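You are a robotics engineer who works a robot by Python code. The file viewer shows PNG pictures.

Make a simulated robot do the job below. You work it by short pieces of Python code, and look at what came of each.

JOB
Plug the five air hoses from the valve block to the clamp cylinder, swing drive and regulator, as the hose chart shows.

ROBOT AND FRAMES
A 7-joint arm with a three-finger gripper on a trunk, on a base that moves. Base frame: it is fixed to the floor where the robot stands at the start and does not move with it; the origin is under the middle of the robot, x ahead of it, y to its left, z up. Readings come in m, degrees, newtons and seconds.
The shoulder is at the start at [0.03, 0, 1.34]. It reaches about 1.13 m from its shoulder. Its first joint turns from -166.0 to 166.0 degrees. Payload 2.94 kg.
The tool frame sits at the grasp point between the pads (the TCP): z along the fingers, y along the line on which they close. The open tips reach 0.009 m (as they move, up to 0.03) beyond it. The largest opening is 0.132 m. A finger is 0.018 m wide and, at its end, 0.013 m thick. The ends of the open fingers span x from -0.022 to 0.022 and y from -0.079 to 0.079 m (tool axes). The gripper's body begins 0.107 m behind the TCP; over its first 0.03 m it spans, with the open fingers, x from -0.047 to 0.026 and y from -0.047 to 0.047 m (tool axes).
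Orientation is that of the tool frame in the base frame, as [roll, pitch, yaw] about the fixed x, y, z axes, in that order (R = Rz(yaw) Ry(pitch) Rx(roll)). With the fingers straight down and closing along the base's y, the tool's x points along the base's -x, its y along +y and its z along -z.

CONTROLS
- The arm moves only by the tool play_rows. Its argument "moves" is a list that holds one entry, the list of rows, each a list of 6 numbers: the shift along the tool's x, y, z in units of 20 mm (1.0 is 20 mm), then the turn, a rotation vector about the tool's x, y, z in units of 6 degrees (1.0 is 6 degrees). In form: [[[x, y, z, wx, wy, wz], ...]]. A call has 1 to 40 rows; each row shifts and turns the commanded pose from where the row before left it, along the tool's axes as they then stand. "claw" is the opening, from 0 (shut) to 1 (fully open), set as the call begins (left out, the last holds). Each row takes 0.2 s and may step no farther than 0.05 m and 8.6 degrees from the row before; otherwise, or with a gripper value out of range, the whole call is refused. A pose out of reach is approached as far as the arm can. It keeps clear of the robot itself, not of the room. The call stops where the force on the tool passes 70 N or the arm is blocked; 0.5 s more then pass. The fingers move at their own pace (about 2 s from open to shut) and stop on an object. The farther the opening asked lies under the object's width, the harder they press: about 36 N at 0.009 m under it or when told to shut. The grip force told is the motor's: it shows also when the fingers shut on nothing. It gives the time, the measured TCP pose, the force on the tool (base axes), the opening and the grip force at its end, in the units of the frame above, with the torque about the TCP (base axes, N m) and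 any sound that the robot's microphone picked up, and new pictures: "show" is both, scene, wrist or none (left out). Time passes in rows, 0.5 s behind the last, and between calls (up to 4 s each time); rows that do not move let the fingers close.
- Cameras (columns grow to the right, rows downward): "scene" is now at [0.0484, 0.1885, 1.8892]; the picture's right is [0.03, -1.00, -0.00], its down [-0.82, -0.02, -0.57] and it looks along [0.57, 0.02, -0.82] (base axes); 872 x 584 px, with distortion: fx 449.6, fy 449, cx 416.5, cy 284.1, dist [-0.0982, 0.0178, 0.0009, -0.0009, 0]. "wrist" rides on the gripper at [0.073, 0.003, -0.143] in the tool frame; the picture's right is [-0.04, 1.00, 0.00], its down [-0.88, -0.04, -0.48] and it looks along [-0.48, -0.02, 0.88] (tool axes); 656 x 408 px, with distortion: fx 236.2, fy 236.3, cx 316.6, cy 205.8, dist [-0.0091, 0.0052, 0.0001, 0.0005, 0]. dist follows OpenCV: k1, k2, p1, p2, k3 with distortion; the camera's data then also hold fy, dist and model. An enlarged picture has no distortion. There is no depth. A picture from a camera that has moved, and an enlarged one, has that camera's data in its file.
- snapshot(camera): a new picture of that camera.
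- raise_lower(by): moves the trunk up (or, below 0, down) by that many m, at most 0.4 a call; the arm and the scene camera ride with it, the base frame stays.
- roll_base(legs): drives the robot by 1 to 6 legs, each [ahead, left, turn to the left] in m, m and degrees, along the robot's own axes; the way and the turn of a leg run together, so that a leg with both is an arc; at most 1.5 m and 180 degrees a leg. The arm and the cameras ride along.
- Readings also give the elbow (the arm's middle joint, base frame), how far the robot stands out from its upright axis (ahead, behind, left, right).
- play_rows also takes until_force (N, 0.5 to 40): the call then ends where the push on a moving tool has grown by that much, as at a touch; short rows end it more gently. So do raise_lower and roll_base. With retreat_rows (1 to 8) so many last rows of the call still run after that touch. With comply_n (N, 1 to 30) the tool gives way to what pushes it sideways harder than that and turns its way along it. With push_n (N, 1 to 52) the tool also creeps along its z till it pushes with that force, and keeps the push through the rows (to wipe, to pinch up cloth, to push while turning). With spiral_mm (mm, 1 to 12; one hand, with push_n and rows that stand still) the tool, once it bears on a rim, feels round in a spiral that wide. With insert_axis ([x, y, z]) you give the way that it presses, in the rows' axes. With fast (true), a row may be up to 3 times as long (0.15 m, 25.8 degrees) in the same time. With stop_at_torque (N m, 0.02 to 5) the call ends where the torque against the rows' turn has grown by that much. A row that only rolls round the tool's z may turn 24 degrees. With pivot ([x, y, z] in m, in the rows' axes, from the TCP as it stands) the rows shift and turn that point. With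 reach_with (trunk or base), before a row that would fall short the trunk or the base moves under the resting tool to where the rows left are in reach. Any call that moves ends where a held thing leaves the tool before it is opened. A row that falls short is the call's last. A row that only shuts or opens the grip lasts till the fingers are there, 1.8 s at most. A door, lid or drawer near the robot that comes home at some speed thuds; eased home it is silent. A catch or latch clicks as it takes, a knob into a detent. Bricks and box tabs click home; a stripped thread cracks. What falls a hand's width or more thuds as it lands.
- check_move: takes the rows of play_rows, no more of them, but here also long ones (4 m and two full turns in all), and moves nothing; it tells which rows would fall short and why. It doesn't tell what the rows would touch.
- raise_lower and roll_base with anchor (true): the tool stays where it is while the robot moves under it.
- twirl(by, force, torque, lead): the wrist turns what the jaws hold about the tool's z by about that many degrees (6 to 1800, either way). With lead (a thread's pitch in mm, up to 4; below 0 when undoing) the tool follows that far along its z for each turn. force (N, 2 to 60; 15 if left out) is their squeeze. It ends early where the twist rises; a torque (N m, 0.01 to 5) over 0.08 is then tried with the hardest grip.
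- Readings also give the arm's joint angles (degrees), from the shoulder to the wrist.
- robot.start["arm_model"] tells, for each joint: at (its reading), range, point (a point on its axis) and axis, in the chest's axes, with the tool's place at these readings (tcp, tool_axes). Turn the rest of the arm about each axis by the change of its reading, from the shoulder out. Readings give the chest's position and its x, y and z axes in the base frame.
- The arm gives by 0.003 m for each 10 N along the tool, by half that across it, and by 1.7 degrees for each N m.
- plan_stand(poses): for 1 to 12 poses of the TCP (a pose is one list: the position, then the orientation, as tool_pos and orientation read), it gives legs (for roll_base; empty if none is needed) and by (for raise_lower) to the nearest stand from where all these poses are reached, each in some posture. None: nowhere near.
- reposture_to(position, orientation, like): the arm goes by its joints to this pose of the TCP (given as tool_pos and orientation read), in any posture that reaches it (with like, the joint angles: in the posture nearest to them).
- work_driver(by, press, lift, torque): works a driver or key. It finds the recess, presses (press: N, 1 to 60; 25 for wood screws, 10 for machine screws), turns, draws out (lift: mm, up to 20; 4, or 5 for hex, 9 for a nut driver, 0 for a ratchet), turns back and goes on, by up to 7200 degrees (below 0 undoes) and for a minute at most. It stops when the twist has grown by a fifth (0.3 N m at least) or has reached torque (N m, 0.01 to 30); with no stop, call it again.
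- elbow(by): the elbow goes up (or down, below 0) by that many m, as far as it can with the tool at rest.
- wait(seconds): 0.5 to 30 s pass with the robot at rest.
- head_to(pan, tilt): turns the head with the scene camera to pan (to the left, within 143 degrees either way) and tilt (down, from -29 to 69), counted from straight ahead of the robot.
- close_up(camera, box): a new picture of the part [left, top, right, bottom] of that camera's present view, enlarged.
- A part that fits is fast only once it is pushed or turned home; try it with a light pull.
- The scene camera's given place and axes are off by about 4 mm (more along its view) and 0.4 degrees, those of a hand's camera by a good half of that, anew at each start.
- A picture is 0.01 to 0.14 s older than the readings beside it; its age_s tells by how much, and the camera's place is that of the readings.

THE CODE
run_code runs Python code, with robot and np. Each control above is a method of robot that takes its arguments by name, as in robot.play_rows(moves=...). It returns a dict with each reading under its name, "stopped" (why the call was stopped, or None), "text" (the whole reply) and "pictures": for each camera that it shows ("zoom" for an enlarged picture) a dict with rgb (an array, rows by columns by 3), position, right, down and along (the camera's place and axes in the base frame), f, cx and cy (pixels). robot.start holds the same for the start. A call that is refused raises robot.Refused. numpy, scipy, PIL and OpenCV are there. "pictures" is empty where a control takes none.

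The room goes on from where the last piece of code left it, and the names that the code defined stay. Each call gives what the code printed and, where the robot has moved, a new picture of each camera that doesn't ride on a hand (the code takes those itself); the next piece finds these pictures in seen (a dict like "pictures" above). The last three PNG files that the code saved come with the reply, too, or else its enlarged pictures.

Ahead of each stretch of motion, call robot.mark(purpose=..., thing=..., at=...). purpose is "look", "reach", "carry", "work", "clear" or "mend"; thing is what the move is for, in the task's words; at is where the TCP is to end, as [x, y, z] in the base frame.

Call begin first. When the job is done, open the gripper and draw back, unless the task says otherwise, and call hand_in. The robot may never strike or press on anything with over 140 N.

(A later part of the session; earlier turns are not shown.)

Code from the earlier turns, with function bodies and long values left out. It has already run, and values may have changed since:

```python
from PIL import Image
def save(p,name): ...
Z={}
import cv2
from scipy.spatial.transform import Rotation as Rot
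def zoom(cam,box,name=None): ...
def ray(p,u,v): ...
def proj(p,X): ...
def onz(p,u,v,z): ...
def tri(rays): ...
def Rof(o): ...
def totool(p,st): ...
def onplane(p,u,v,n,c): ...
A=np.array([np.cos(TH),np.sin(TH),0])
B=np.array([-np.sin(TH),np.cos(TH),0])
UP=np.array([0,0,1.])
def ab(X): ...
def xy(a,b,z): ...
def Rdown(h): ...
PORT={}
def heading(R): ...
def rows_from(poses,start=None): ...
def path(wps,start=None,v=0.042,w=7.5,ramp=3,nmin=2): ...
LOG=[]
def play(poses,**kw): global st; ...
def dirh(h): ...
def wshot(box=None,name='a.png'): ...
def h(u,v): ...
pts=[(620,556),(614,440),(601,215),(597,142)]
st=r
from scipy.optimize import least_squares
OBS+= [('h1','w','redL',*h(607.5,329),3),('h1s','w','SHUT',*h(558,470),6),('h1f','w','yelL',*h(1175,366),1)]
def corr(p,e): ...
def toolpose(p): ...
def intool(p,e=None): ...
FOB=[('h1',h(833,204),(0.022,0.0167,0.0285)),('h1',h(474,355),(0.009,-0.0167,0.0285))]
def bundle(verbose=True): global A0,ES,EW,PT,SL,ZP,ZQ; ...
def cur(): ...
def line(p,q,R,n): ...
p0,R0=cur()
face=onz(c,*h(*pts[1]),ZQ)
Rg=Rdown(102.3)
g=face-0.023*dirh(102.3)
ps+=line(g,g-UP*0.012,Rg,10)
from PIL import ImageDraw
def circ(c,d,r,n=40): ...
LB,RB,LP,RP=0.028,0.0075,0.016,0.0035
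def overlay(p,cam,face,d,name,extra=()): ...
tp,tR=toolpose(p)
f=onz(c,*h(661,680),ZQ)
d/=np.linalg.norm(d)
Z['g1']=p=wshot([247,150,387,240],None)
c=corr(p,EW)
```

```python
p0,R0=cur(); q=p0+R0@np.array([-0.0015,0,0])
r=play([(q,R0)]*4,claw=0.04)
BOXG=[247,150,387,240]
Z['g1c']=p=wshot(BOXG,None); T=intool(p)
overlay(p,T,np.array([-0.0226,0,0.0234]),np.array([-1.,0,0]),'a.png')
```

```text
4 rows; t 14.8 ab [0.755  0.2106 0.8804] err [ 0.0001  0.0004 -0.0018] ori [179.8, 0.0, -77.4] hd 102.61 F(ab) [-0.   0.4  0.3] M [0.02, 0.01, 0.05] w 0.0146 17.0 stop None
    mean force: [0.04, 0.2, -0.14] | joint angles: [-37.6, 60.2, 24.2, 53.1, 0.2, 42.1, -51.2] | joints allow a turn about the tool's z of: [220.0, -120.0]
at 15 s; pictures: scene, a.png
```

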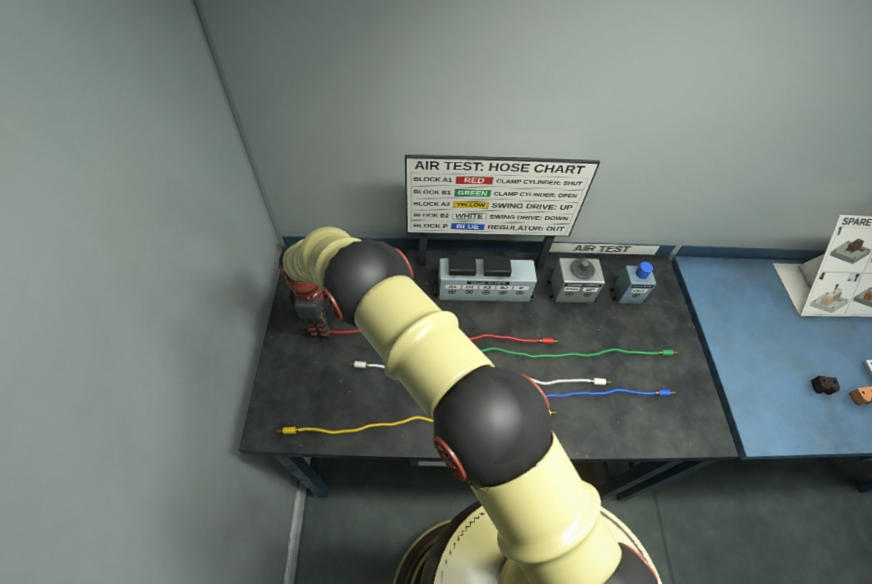

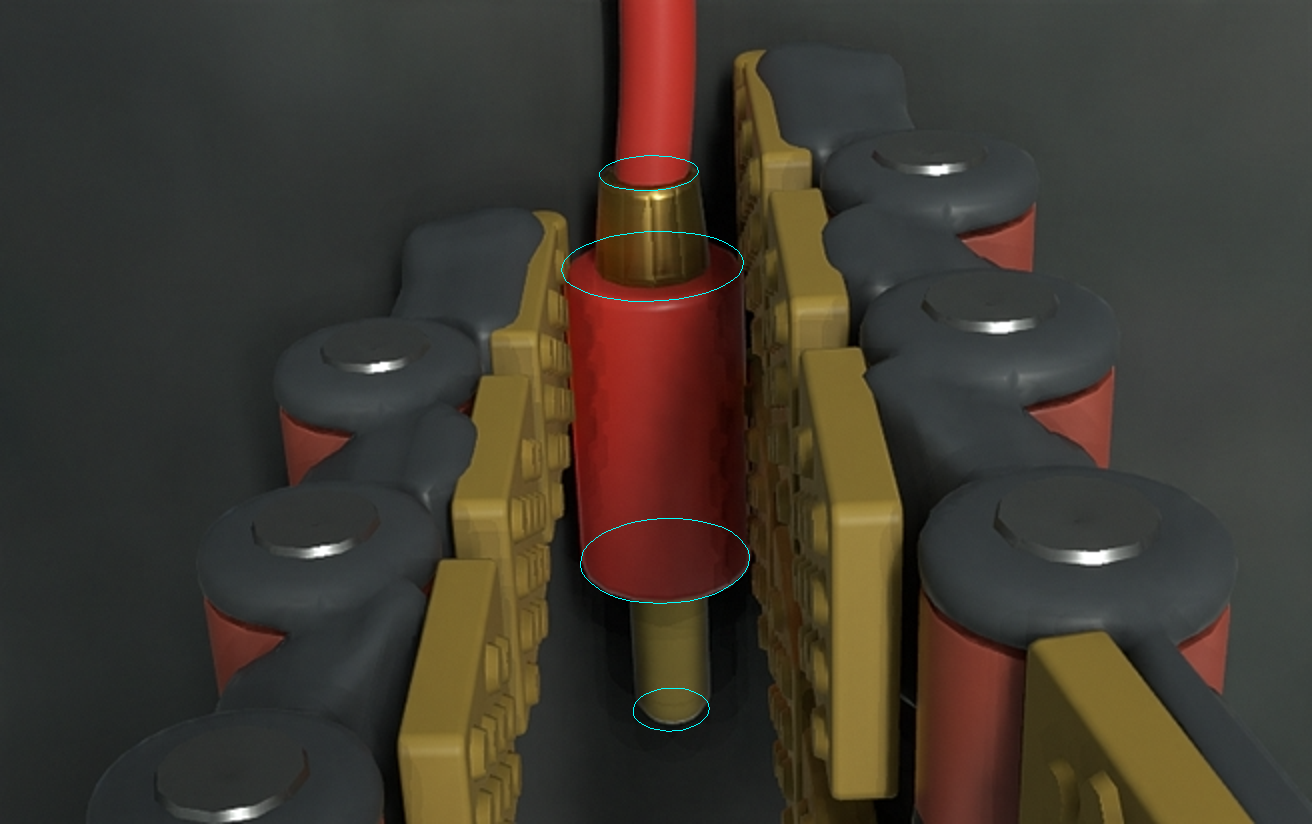

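```python
for r in LOG[-2:]: print(ab(r['tool_pos']),r['orientation'],r['chest position'])
Z['g1cf']=wshot(None,'a.png')
ga=cv2.cvtColor(Z['g1f']['rgb'],cv2.COLOR_RGB2GRAY); gb=cv2.cvtColor(Z['g1cf']['rgb'],cv2.COLOR_RGB2GRAY)
P0=np.array([h(144,104),h(922,118),h(268,248),h(1252,482),h(938,48),h(150,395),h(1238,590),h(162,637)],np.float32)
P1,ok,er=cv2.calcOpticalFlowPyrLK(ga,gb,P0.reshape(-1,1,2),None,winSize=(21,21),maxLevel=1)
ca,cb=corr(Z['g1f'],EW),corr(Z['g1cf'],EW)
for a_,b_,z in zip(P0,P1[:,0],[.894,.859,.857,.859,.859,.89,.851,.851]):
    X=onz(ca,*a_,z); print(b_-a_,proj(cb,X)[0]-a_)
```

```text
[0.7518 0.2087 0.8813] [179.9, 0.0, -77.4] [0.1981, -0.1929, 1.339]
[0.7534 0.2098 0.8816] [179.8, 0.0, -77.4] [0.1981, -0.1929, 1.339]
[-1.7284 -4.0689] [-5.331  -6.3186]
[ 1.486  -2.4868] [ 2.6723 -3.5349]
[-0.7698 -2.3324] [-2.7539 -2.9389]
[ 1.9045 -1.5903] [3.2669 0.1213]
[ 1.6554 -3.6725] [ 3.0245 -4.345 ]
[-0.7941 -2.8471] [-4.3955 -1.9968]
[ 1.1465 -0.1256] [2.519  0.8015]
[-1.1889  0.3827] [-3.2438  0.4211]
at 15 s; pictures: a.png
```

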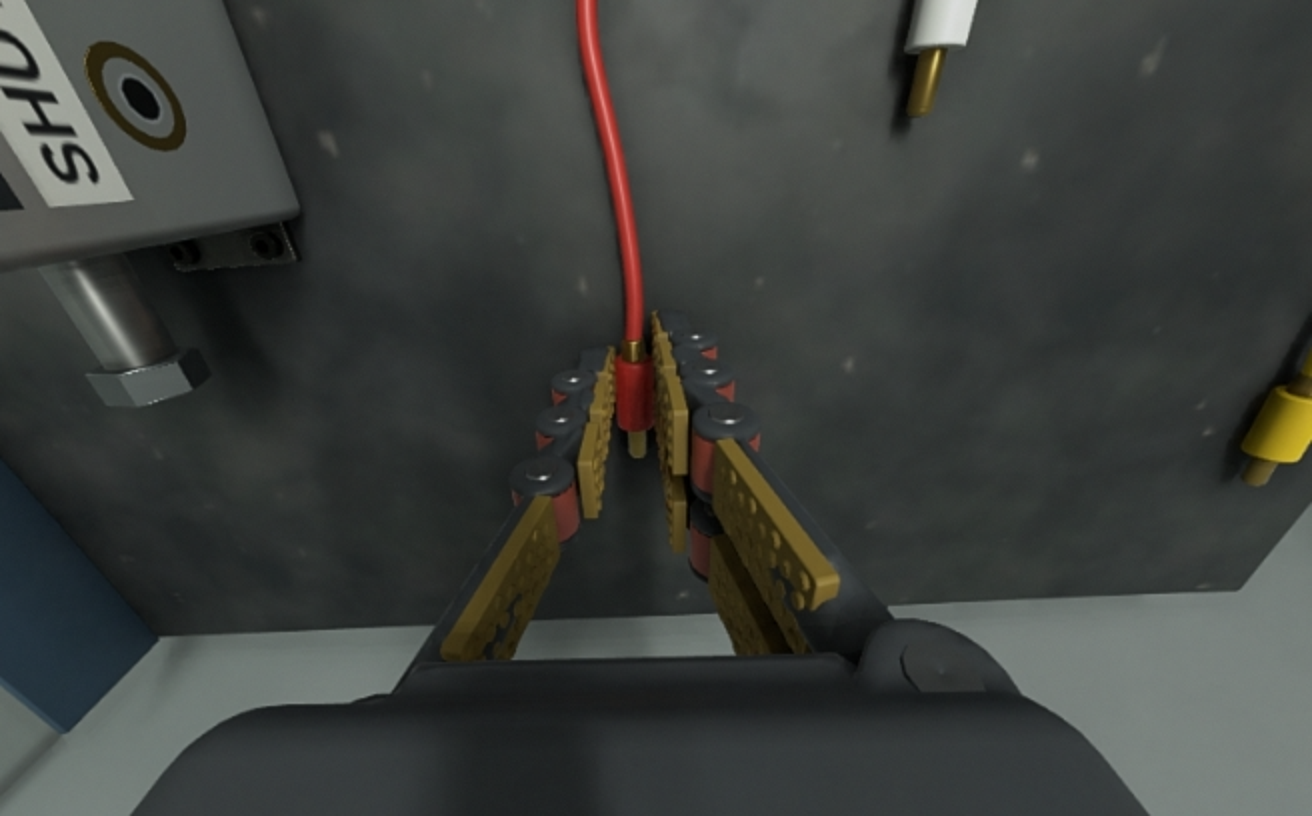

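```python
EST=[xy(0.7538,0.2102,0.8813),Rof([179.9,0,-77.55])]
def cur(): return EST[0].copy(),EST[1].copy()
def rmean(Rs,w): return Rot.from_matrix(np.array(Rs)).mean(weights=w).as_matrix()
def play(poses,**kw):
    global st
    rows=rows_from(poses); r=robot.play_rows(moves=[rows],**kw); st=r; LOG.append(r)
    pc,Rc=toolpose(robot.snapshot(camera='wrist')['pictures']['wrist']); pt,Rt=np.array(r['tool_pos']),Rof(r['orientation'])
    pm,Rm=poses[-1]
    plain=(r['stopped'] is None) and ('touch' not in r['text']) and ('push_n' not in kw) and ('comply_n' not in kw) and np.linalg.norm((pc+pt)/2-pm)<0.005
    if plain: EST[0]=0.7*pm+0.15*pc+0.15*pt; EST[1]=rmean([Rm,Rc,Rt],[.7,.15,.15])
    else: EST[0]=(pc+pt)/2; EST[1]=rmean([Rm,Rc,Rt],[.4,.3,.3])
    print(len(rows),'rows; t',r['t'],'est',ab(EST[0]),'cam-cmd',(ab(pc-pm)*1000).round(1),'tool-cmd',(ab(pt-pm)*1000).round(1),'ori',r['orientation'],'hd',round(heading(EST[1]),2),'\n    F(ab)',ab(r['wrist_force']).round(1),'M',r['moment'],'w',r['grip_width'],r['finger_force'],'stop',r['stopped'])
    extra=[l for l in r['text'].split('\n') if not l.startswith(('t:','tool_pos','orientation','wrist_force','moment','grip_width','finger_force','elbow','trunk travel','robot x','stands out','chest','head pan','joints allow'))]
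    print('   ',' | '.join(extra))
    return r
HD=14.2; RI=Rdown(HD)
robot.mark(purpose="carry",thing="red hose plug to clamp cylinder SHUT",at=[float(x) for x in xy(0.838,0.12,0.917)])
r=play(path([(xy(0.757,0.203,0.908),Rdown(94)),(xy(0.785,0.135,0.918),Rdown(30)),(xy(0.812,0.120,0.917),RI)],v=0.03))
Z['i1f']=wshot(None,'a.png')
BOXI=[257,175,377,250]
Z['i1']=p=wshot(BOXI,None); T=intool(p)
overlay(p,T,np.array([-0.0226,0,0.0230]),np.array([-1.,0,0]),'b.png')
```

```text
15 rows; t 18.2 est [0.8116 0.12   0.9171] cam-cmd [-0.4  0.7  0.6] tool-cmd [-2.4 -0.5  0.1] ori [180.0, -0.1, -165.9] hd 14.19 
    F(ab) [-0.  -0.9  0.3] M [0.02, 0.01, 0.02] w 0.0146 31.4 stop None
    joint angles: [-29.3, 56.0, 24.5, 55.8, 0.3, 43.3, 28.7]
at 18 s; pictures: scene, a.png, b.png
```

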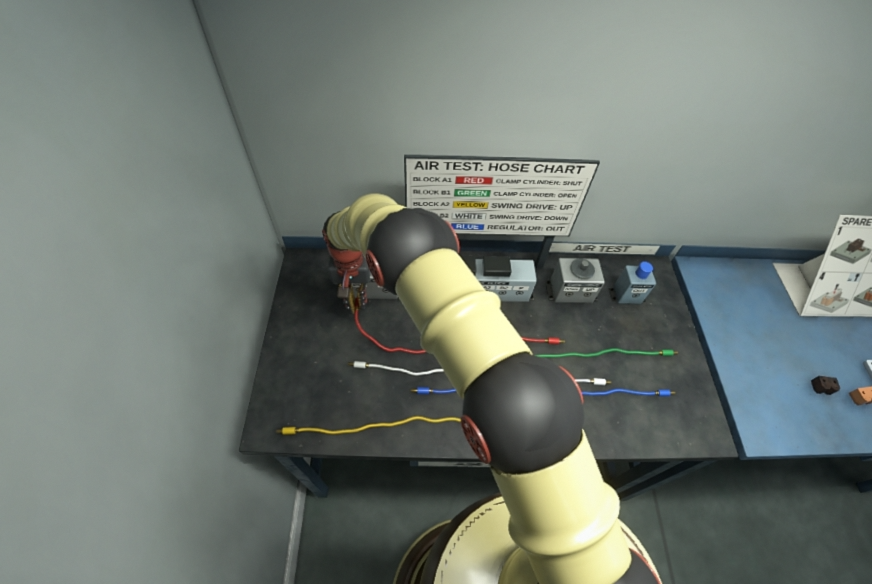

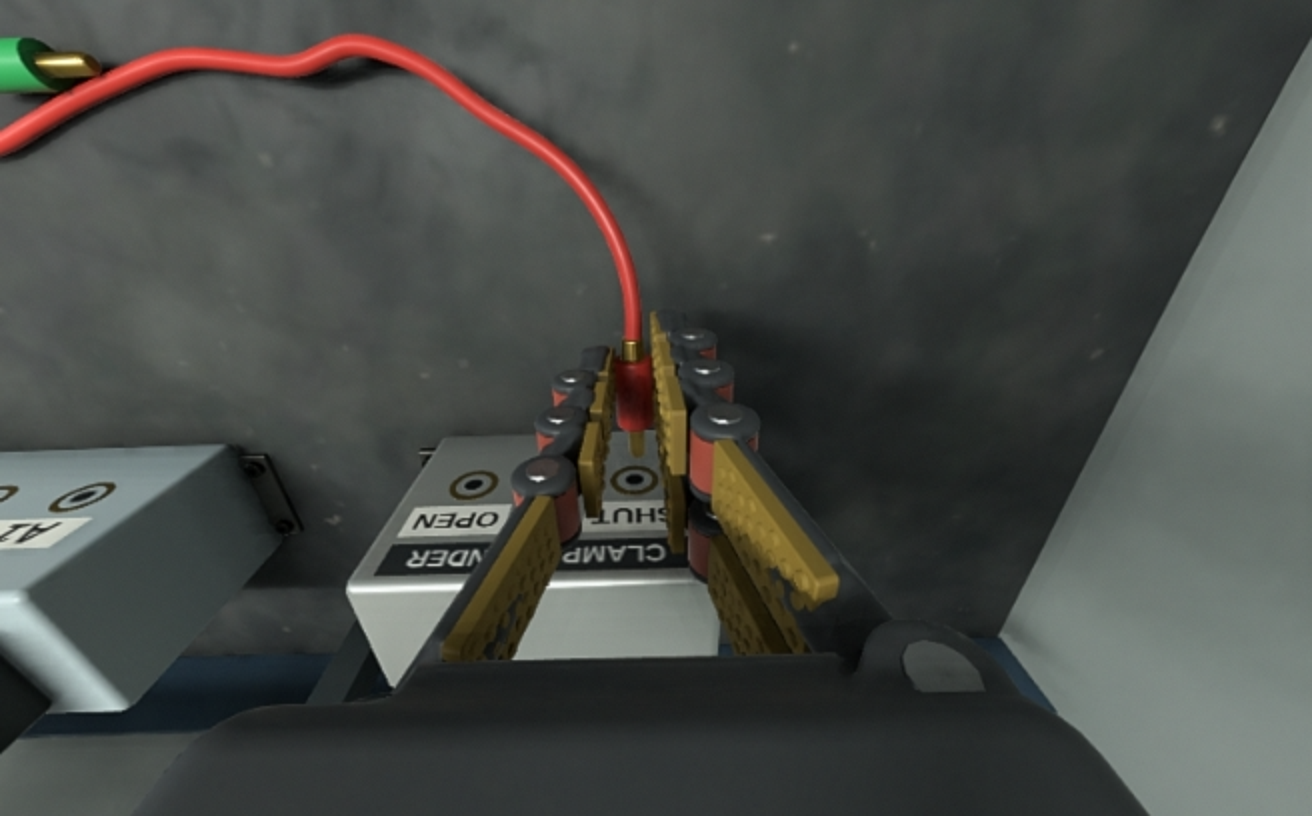

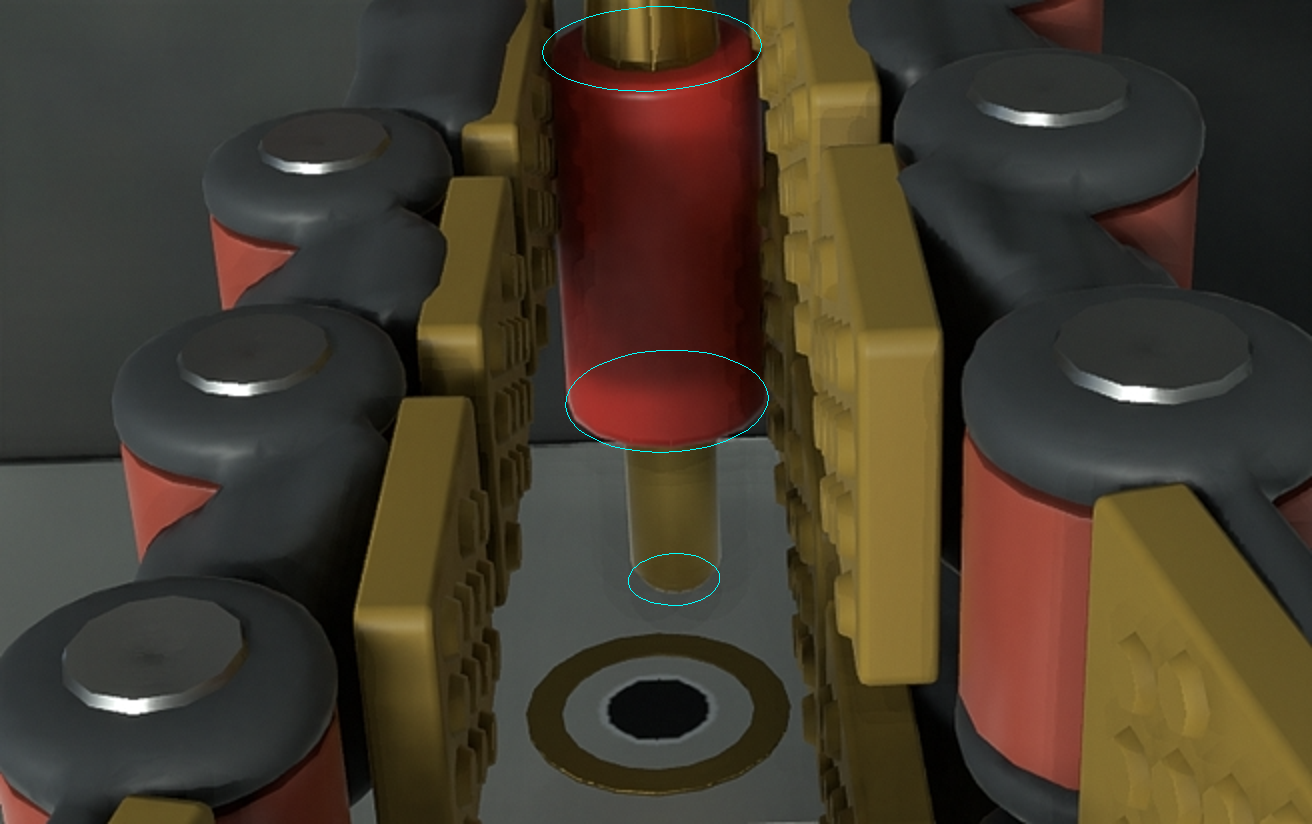

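```python
from scipy.ndimage import map_coordinates, gaussian_filter
def fitring(p,cam,X0,n,Rr,name=None,show=True):
    """fit outer edge of brass ring (radius Rr, normal n) -> 3D centre in cam's frame"""
    im=p['rgb'].astype(float); sc=gaussian_filter((im[...,0]-im[...,2])/(im.sum(2)+30),0.7); g=gaussian_filter(im[...,2],0.6)
    X=np.array(X0,float)
    for it,wd in enumerate((0.16,0.1,0.1)):
        E=[];C1=circ(X,n,Rr*(1-wd),73)[:-1];C2=circ(X,n,Rr*(1+wd),73)[:-1]
        for a_,b_ in zip(proj(cam,C1),proj(cam,C2)):
            t=np.linspace(0,1,61); L=a_+np.outer(t,b_-a_); v=map_coordinates(g,[L[:,1],L[:,0]],order=3,mode='nearest'); s=map_coordinates(sc,[L[:,1],L[:,0]],order=1,mode='nearest')
            dv=np.gradient(v); i=np.argmax(dv)
            if 3<i<57 and s[-5:].mean()<0.03 and s[max(i-15,0):i-2].max()>0.04 and v[-5:].mean()>1.4*v[:i].min():
                lo,hi=max(i-6,0),i+7; w=np.clip(dv[lo:hi],0,None)**2; E.append((L[lo:hi]*w[:,None]).sum(0)/w.sum())
        D=np.array([ray(cam,*e)[1] for e in E]); o=cam['position']
        def res(X):
            Q=o+D*(((X-o)@n)/(D@n))[:,None]; return (np.linalg.norm(Q-X,axis=1)-Rr)/np.linalg.norm(X-o)*0.2*1e4
        s=least_squares(res,X,loss='soft_l1',x_scale=1e-3); X=s.x
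    if show: print('ring',X,'n',len(E),'rms(0.1mm)',np.sqrt(np.mean(s.fun**2)).round(2))
    return X
p=Z['i1']; T=intool(p); nx=np.array([-1.,0,0])
Xs=onplane(T,*h(658,710),[1,0,0],-0.0496); print(Xs)
X1=fitring(p,T,Xs,nx,0.0103)
po=wshot([197,215,277,265],None); To=intool(po); Xo=onplane(intool(Z['i1f']),*h(474,485),[1,0,0],-0.0496); print(Xo)
X2=fitring(po,To,Xo,nx,0.0103); print(np.linalg.norm(X1-X2))
overlay(p,T,None,None,'a.png',[circ(X1,nx,0.0103)]); overlay(po,To,None,None,'b.png',[circ(X2,nx,0.0103)])
```

```text
[-0.0496 -0.0016  0.0211]
ring [-0.0492 -0.0016  0.0205] n 68 rms(0.1mm) 1.41
[-0.0496 -0.071   0.0208]
ring [-0.0494 -0.0707  0.0205] n 72 rms(0.1mm) 1.26
0.06910812960561534
at 18 s; pictures: a.png, b.png
```

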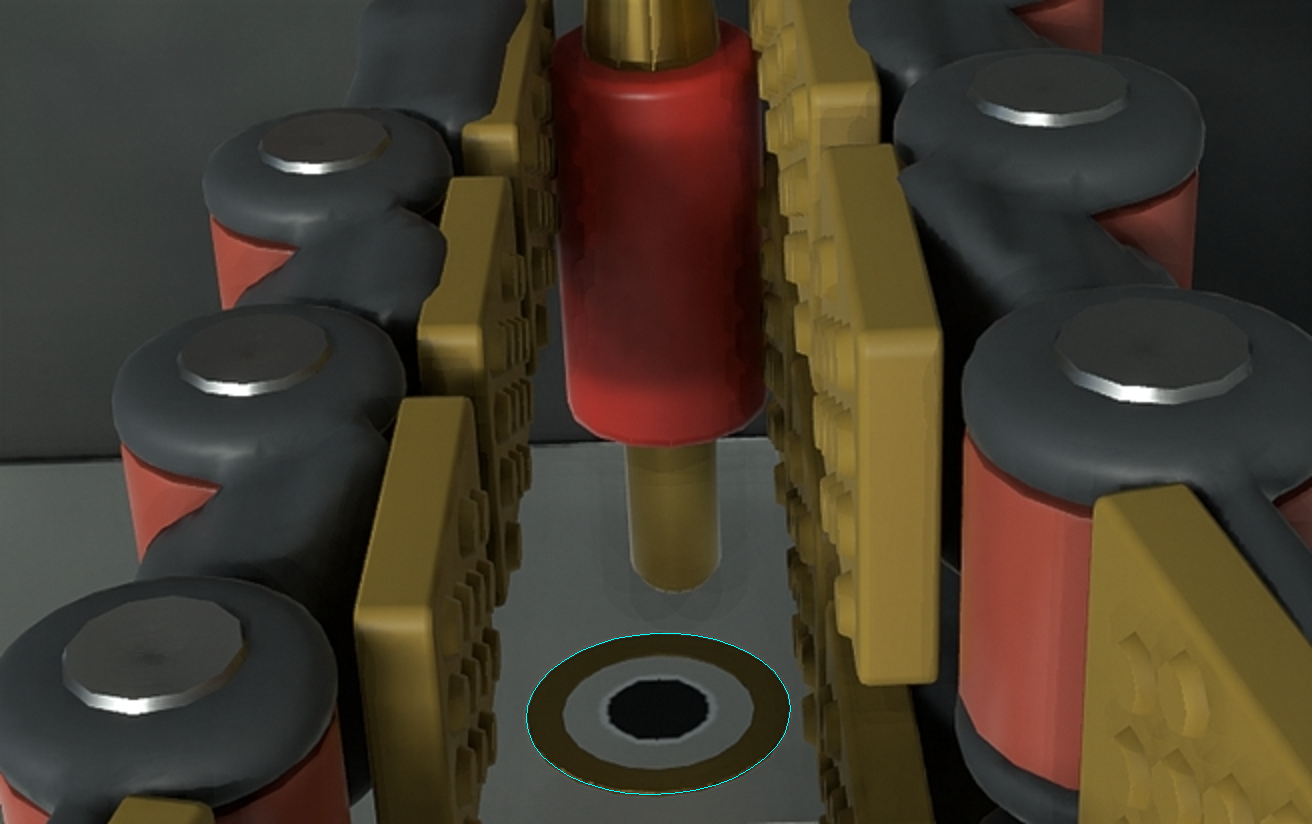

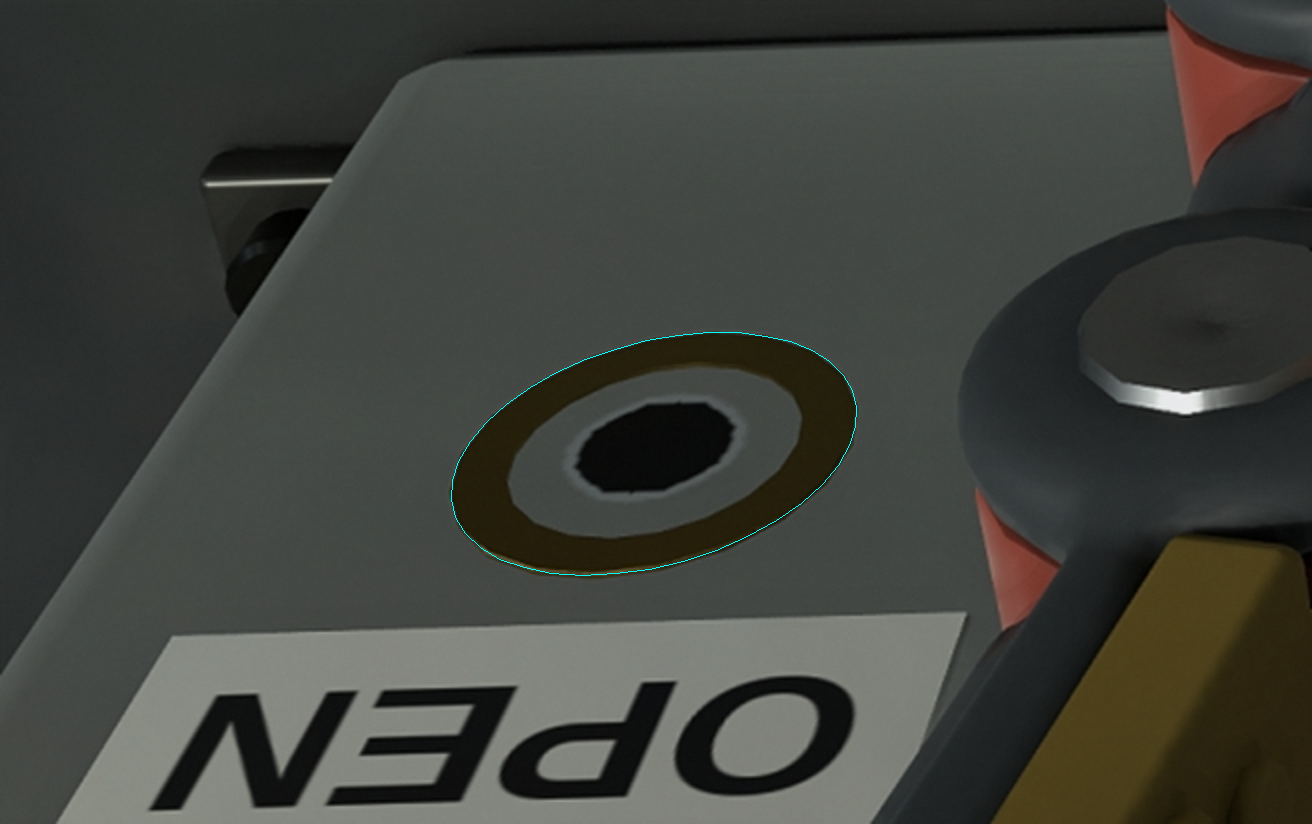

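```python
RR=0.01043
p0,R0=cur()
def rel(x,y,z): return p0+R0@np.array([x,y,z])
robot.mark(purpose="work",thing="red hose plug into clamp cylinder SHUT",at=[float(x) for x in rel(-0.0285,-0.0016,0)])
ps=[(rel(-0.004,-0.0010,-0.0002),R0),(rel(-0.008,-0.0016,-0.0003),R0)]+line(rel(-0.008,-0.0016,-0.0003),rel(-0.032,-0.0016,-0.0003),R0,14)
r=play(ps,until_force=15)
Z['j1']=p=wshot(BOXI,None); T=intool(p)
overlay(p,T,np.array([-0.0226,0,0.0230]),np.array([-1.,0,0]),'b.png')
```

```text
16 rows; t 22.0 est [0.8354 0.1188 0.9171] cam-cmd [-7.8  1.3 -0.9] tool-cmd [-8.5 -0.9  0.3] ori [-179.9, -0.7, -165.8] hd 14.19 
    F(ab) [-2.8  1.   0.5] M [0.03, 0.04, 0.02] w 0.0146 31.8 stop stopped in row 16: the force on the tool changed by as much as was asked; the commanded pose now lies on the row's line, as far along as the tool got
    joint angles: [-28.3, 60.3, 21.5, 51.0, 0.2, 47.5, 27.8] | stopped in row 16: the force on the tool changed by as much as was asked; the commanded pose now lies on the row's line, as far along as the tool got
at 22 s; pictures: scene, b.png
```

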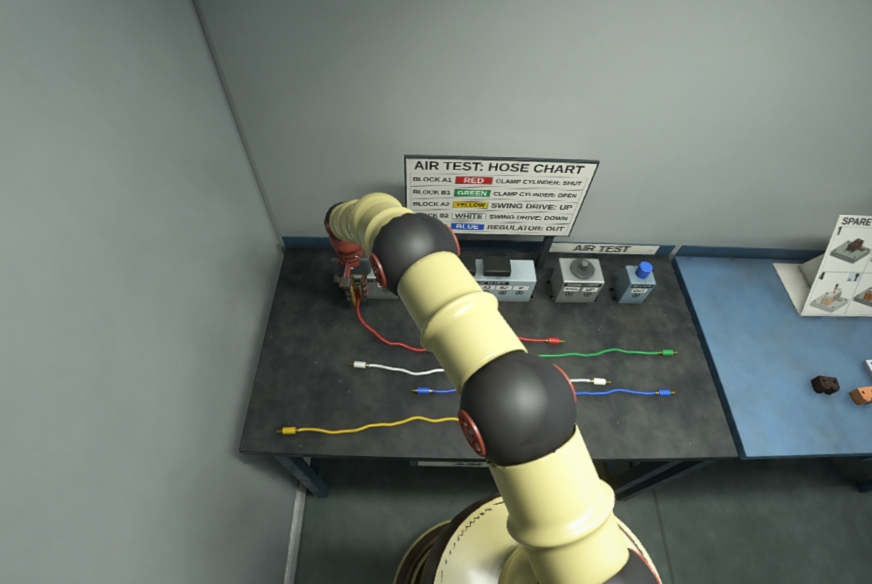

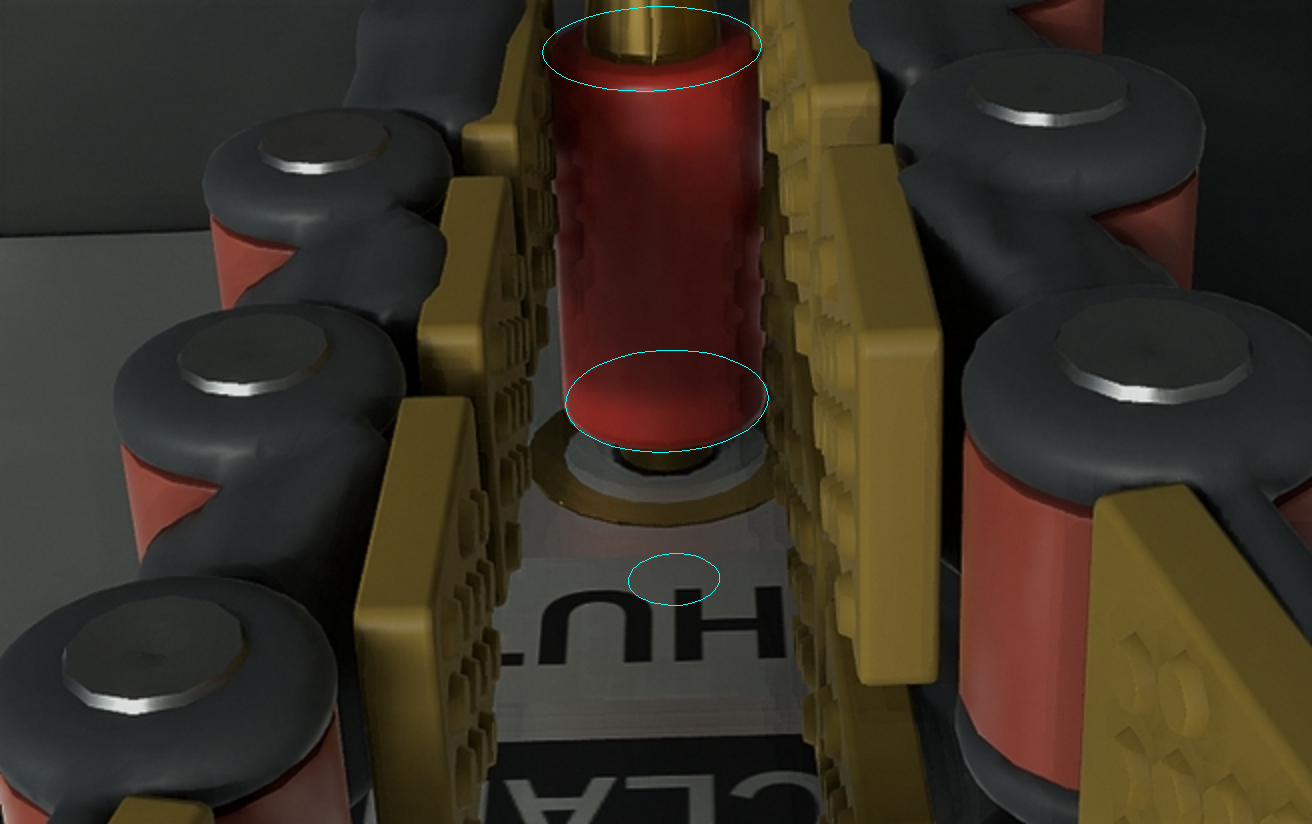

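```python
p0,R0=cur(); R0=EST[1]=RI.copy()
r=play(line(p0,rel(-0.015,0,0),R0,12),until_force=30)
Z['j1b']=p=wshot(BOXI,None); T=intool(p)
overlay(p,T,np.array([-0.0226,0,0.0230]),np.array([-1.,0,0]),'b.png')
```

```text
12 rows; t 25.1 est [0.8392 0.1185 0.9163] cam-cmd [-11.2  -0.3  -0.7] tool-cmd [-11.2  -0.3  -0.8] ori [-179.9, -0.7, -165.6] hd 14.26 
    F(ab) [-9.6 -0.5  6.5] M [-0.06, 0.24, 0.02] w 0.0146 31.7 stop stopped in row 12: the force on the tool changed by as much as was asked; the commanded pose now lies on the row's line, as far along as the tool got
    joint angles: [-28.1, 61.2, 21.0, 50.1, 0.3, 48.1, 27.5] | heard: snap | stopped in row 12: the force on the tool changed by as much as was asked; the commanded pose now lies on the row's line, as far along as the tool got
at 25 s; pictures: scene, b.png
```

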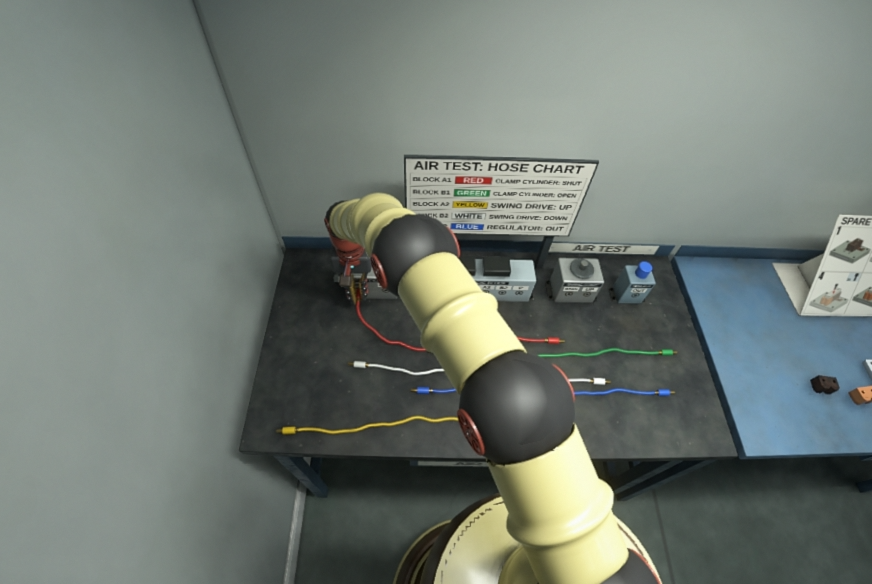

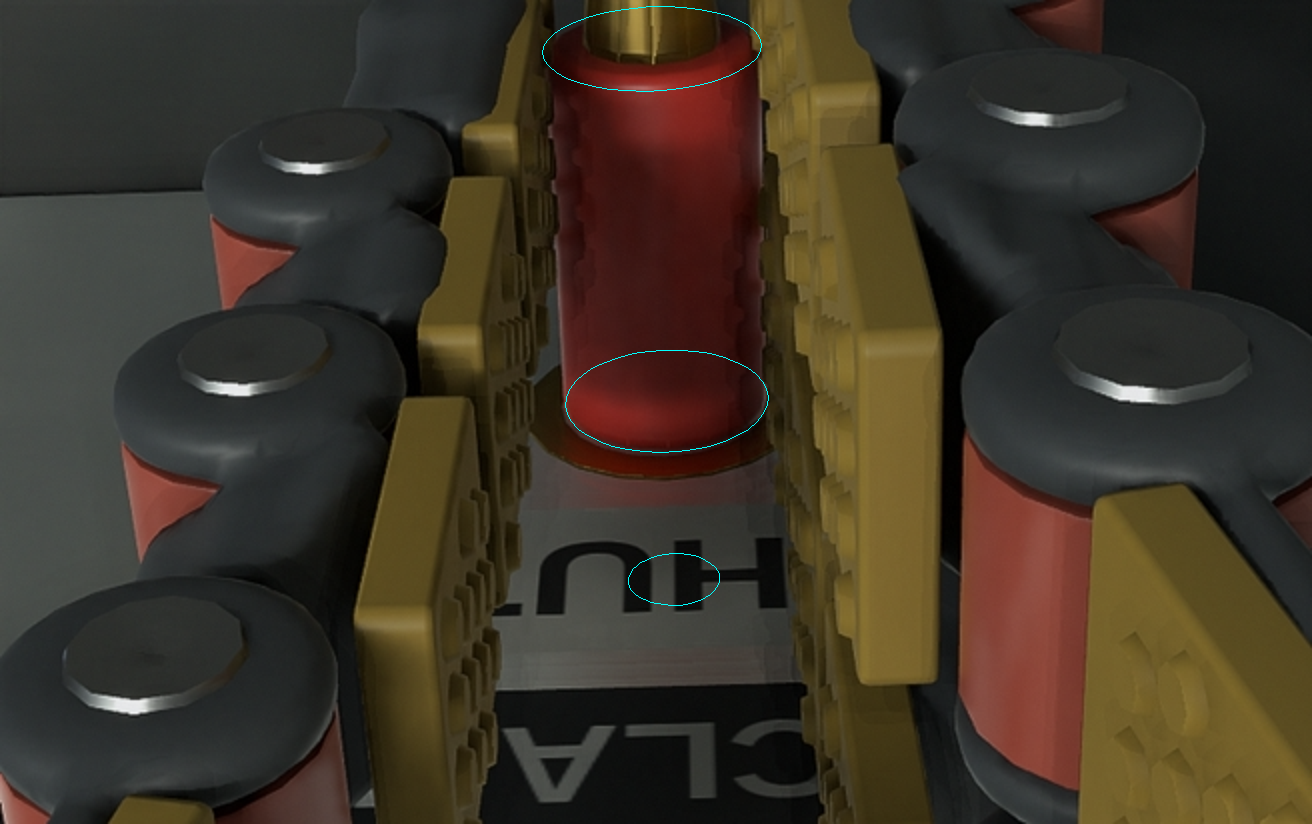

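```python
p0,R0=cur(); R0=EST[1]=RI.copy()
robot.mark(purpose="work",thing="light pull on red plug in SHUT",at=[float(x) for x in p0])
r=play(line(p0,rel(0.0045,0,-0.0005),R0,3)+[(rel(0.0045,0,-0.0005),R0)]*0)
Z['j1c']=p=wshot(BOXI,None); T=intool(p)
overlay(p,T,np.array([-0.0226,0,0.0230]),np.array([-1.,0,0]),'b.png')
```

```text
3 rows; t 26.0 est [0.836  0.1186 0.9166] cam-cmd [ 4.4  0.9 -0.6] tool-cmd [ 4.  -0.1 -0.8] ori [179.6, 0.2, -165.7] hd 14.22 
    F(ab) [ 8.3  0.7 -2.9] M [0.06, -0.03, 0.03] w 0.0146 31.7 stop None
    joint angles: [-28.2, 59.5, 22.1, 51.8, 0.3, 45.9, 27.6]
at 26 s; pictures: scene, b.png
```

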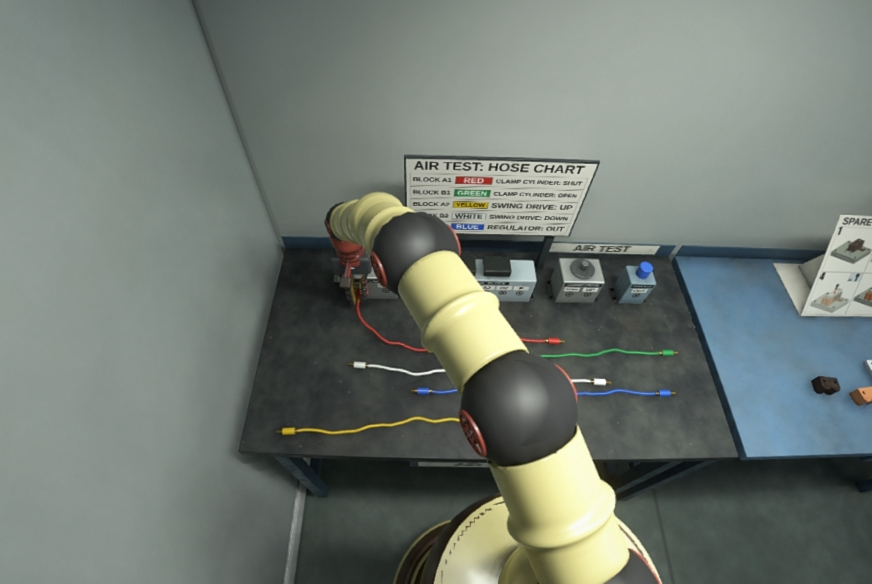

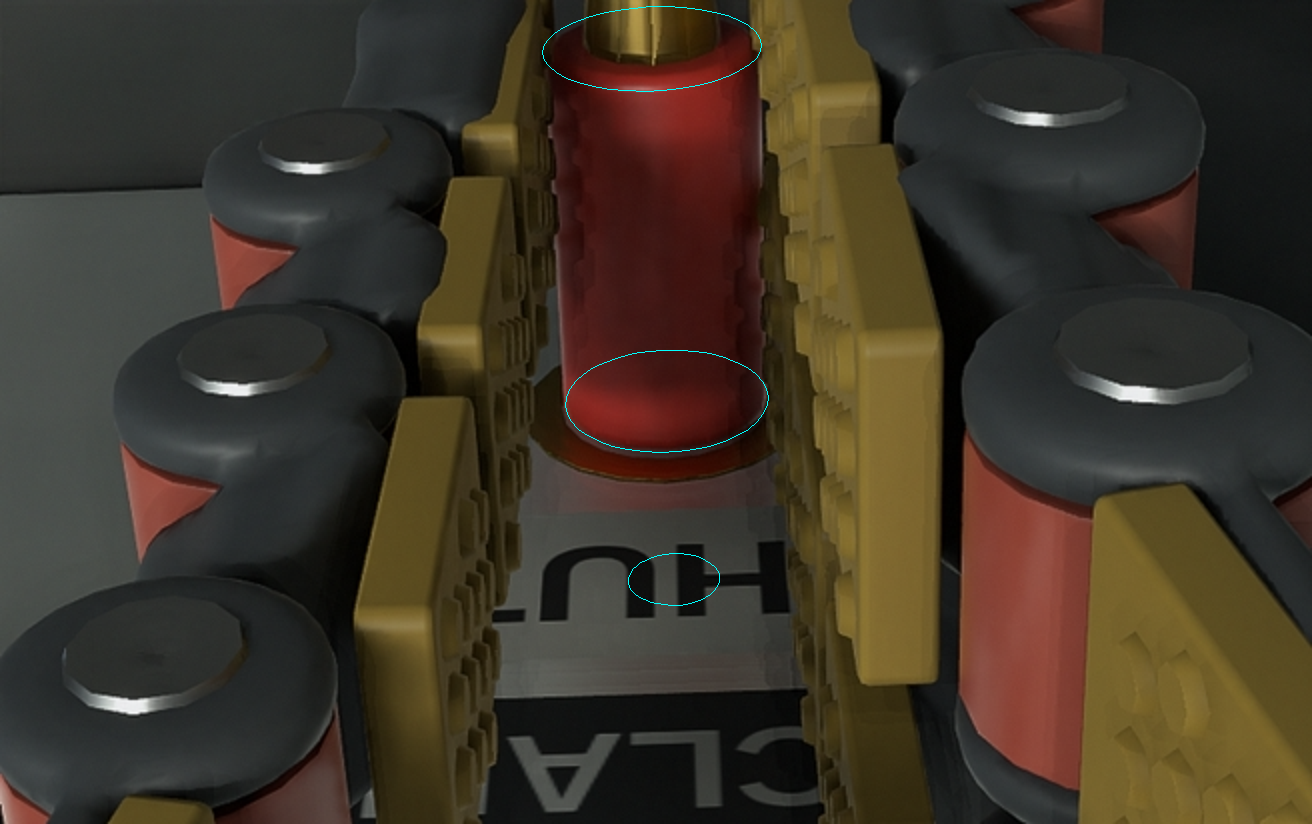

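```python
pf=wshot(None,'a.png'); c=corr(Z['i1f'],EW)
for q in [(635,300),(600,210),(500,120),(350,45),(290,68),(190,58),(100,88),(0,142)]: print(ab(onz(c,*h(*q),0.855)))
for q in [(98,66),(35,63)]: print('green',ab(onz(c,*h(*q),0.859)))
```

```text
[0.7948 0.1215 0.855 ]
[0.7579 0.1087 0.855 ]
[0.7258 0.0738 0.855 ]
[0.7018 0.0253 0.855 ]
[0.7075 0.0019 0.855 ]
[ 0.7035 -0.0321  0.855 ]
[ 0.7112 -0.0687  0.855 ]
[ 0.7268 -0.1157  0.855 ]
green [ 0.7056 -0.0619  0.859 ]
green [ 0.7043 -0.0827  0.859 ]
at 26 s; pictures: a.png
```

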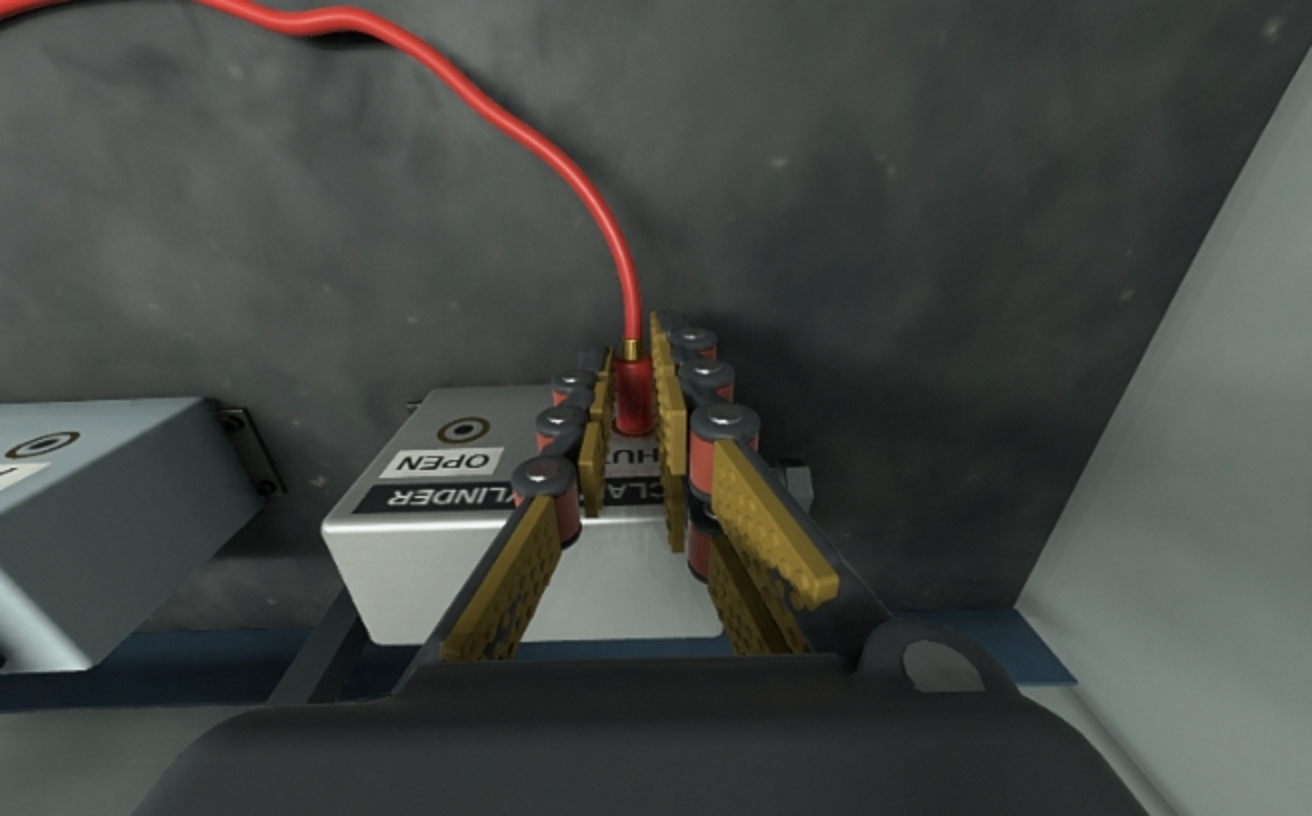

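```python
EST[0]=xy(0.8347,0.1186,0.9168); EST[1]=RI.copy()
def release_to(wps,claw=0.2,**kw):
    p0,R0=cur()
    ps=[(p0,R0)]+path([(p0-0.008*A+0.03*UP,R0)]+wps,start=(p0,R0),ramp=2)
    return play(ps,claw=claw,**kw)
robot.mark(purpose="clear",thing="red plug in SHUT",at=[float(x) for x in xy(0.82,0.118,0.955)])
p0,R0=cur()
g=PT['greenL']-0.009*dirh(104.6); 
robot.mark(purpose="reach",thing="green hose, left plug",at=[float(g[0]),float(g[1]),0.881])
r=release_to([(xy(0.79,0.08,0.96),Rdown(25)),(xy(0.703,-0.13,0.915),Rdown(104.6))])
Z['h2f']=wshot(None,'a.png'); Z['h2']=wshot([237,140,397,240],'b.png')
```

```text
16 rows; t 31.4 est [ 0.7028 -0.1299  0.9149] cam-cmd [1.  0.6 0.2] tool-cmd [-2.2  0.1 -0.9] ori [-179.7, -0.1, -75.2] hd 104.66 
    F(ab) [ 0.5 -0.   0.2] M [0.01, -0.01, 0.0] w 0.0266 0.2 stop None
    joint angles: [-11.8, 32.3, 40.8, 85.0, -0.3, 21.3, -79.0]
at 31 s; pictures: scene, a.png, b.png
```

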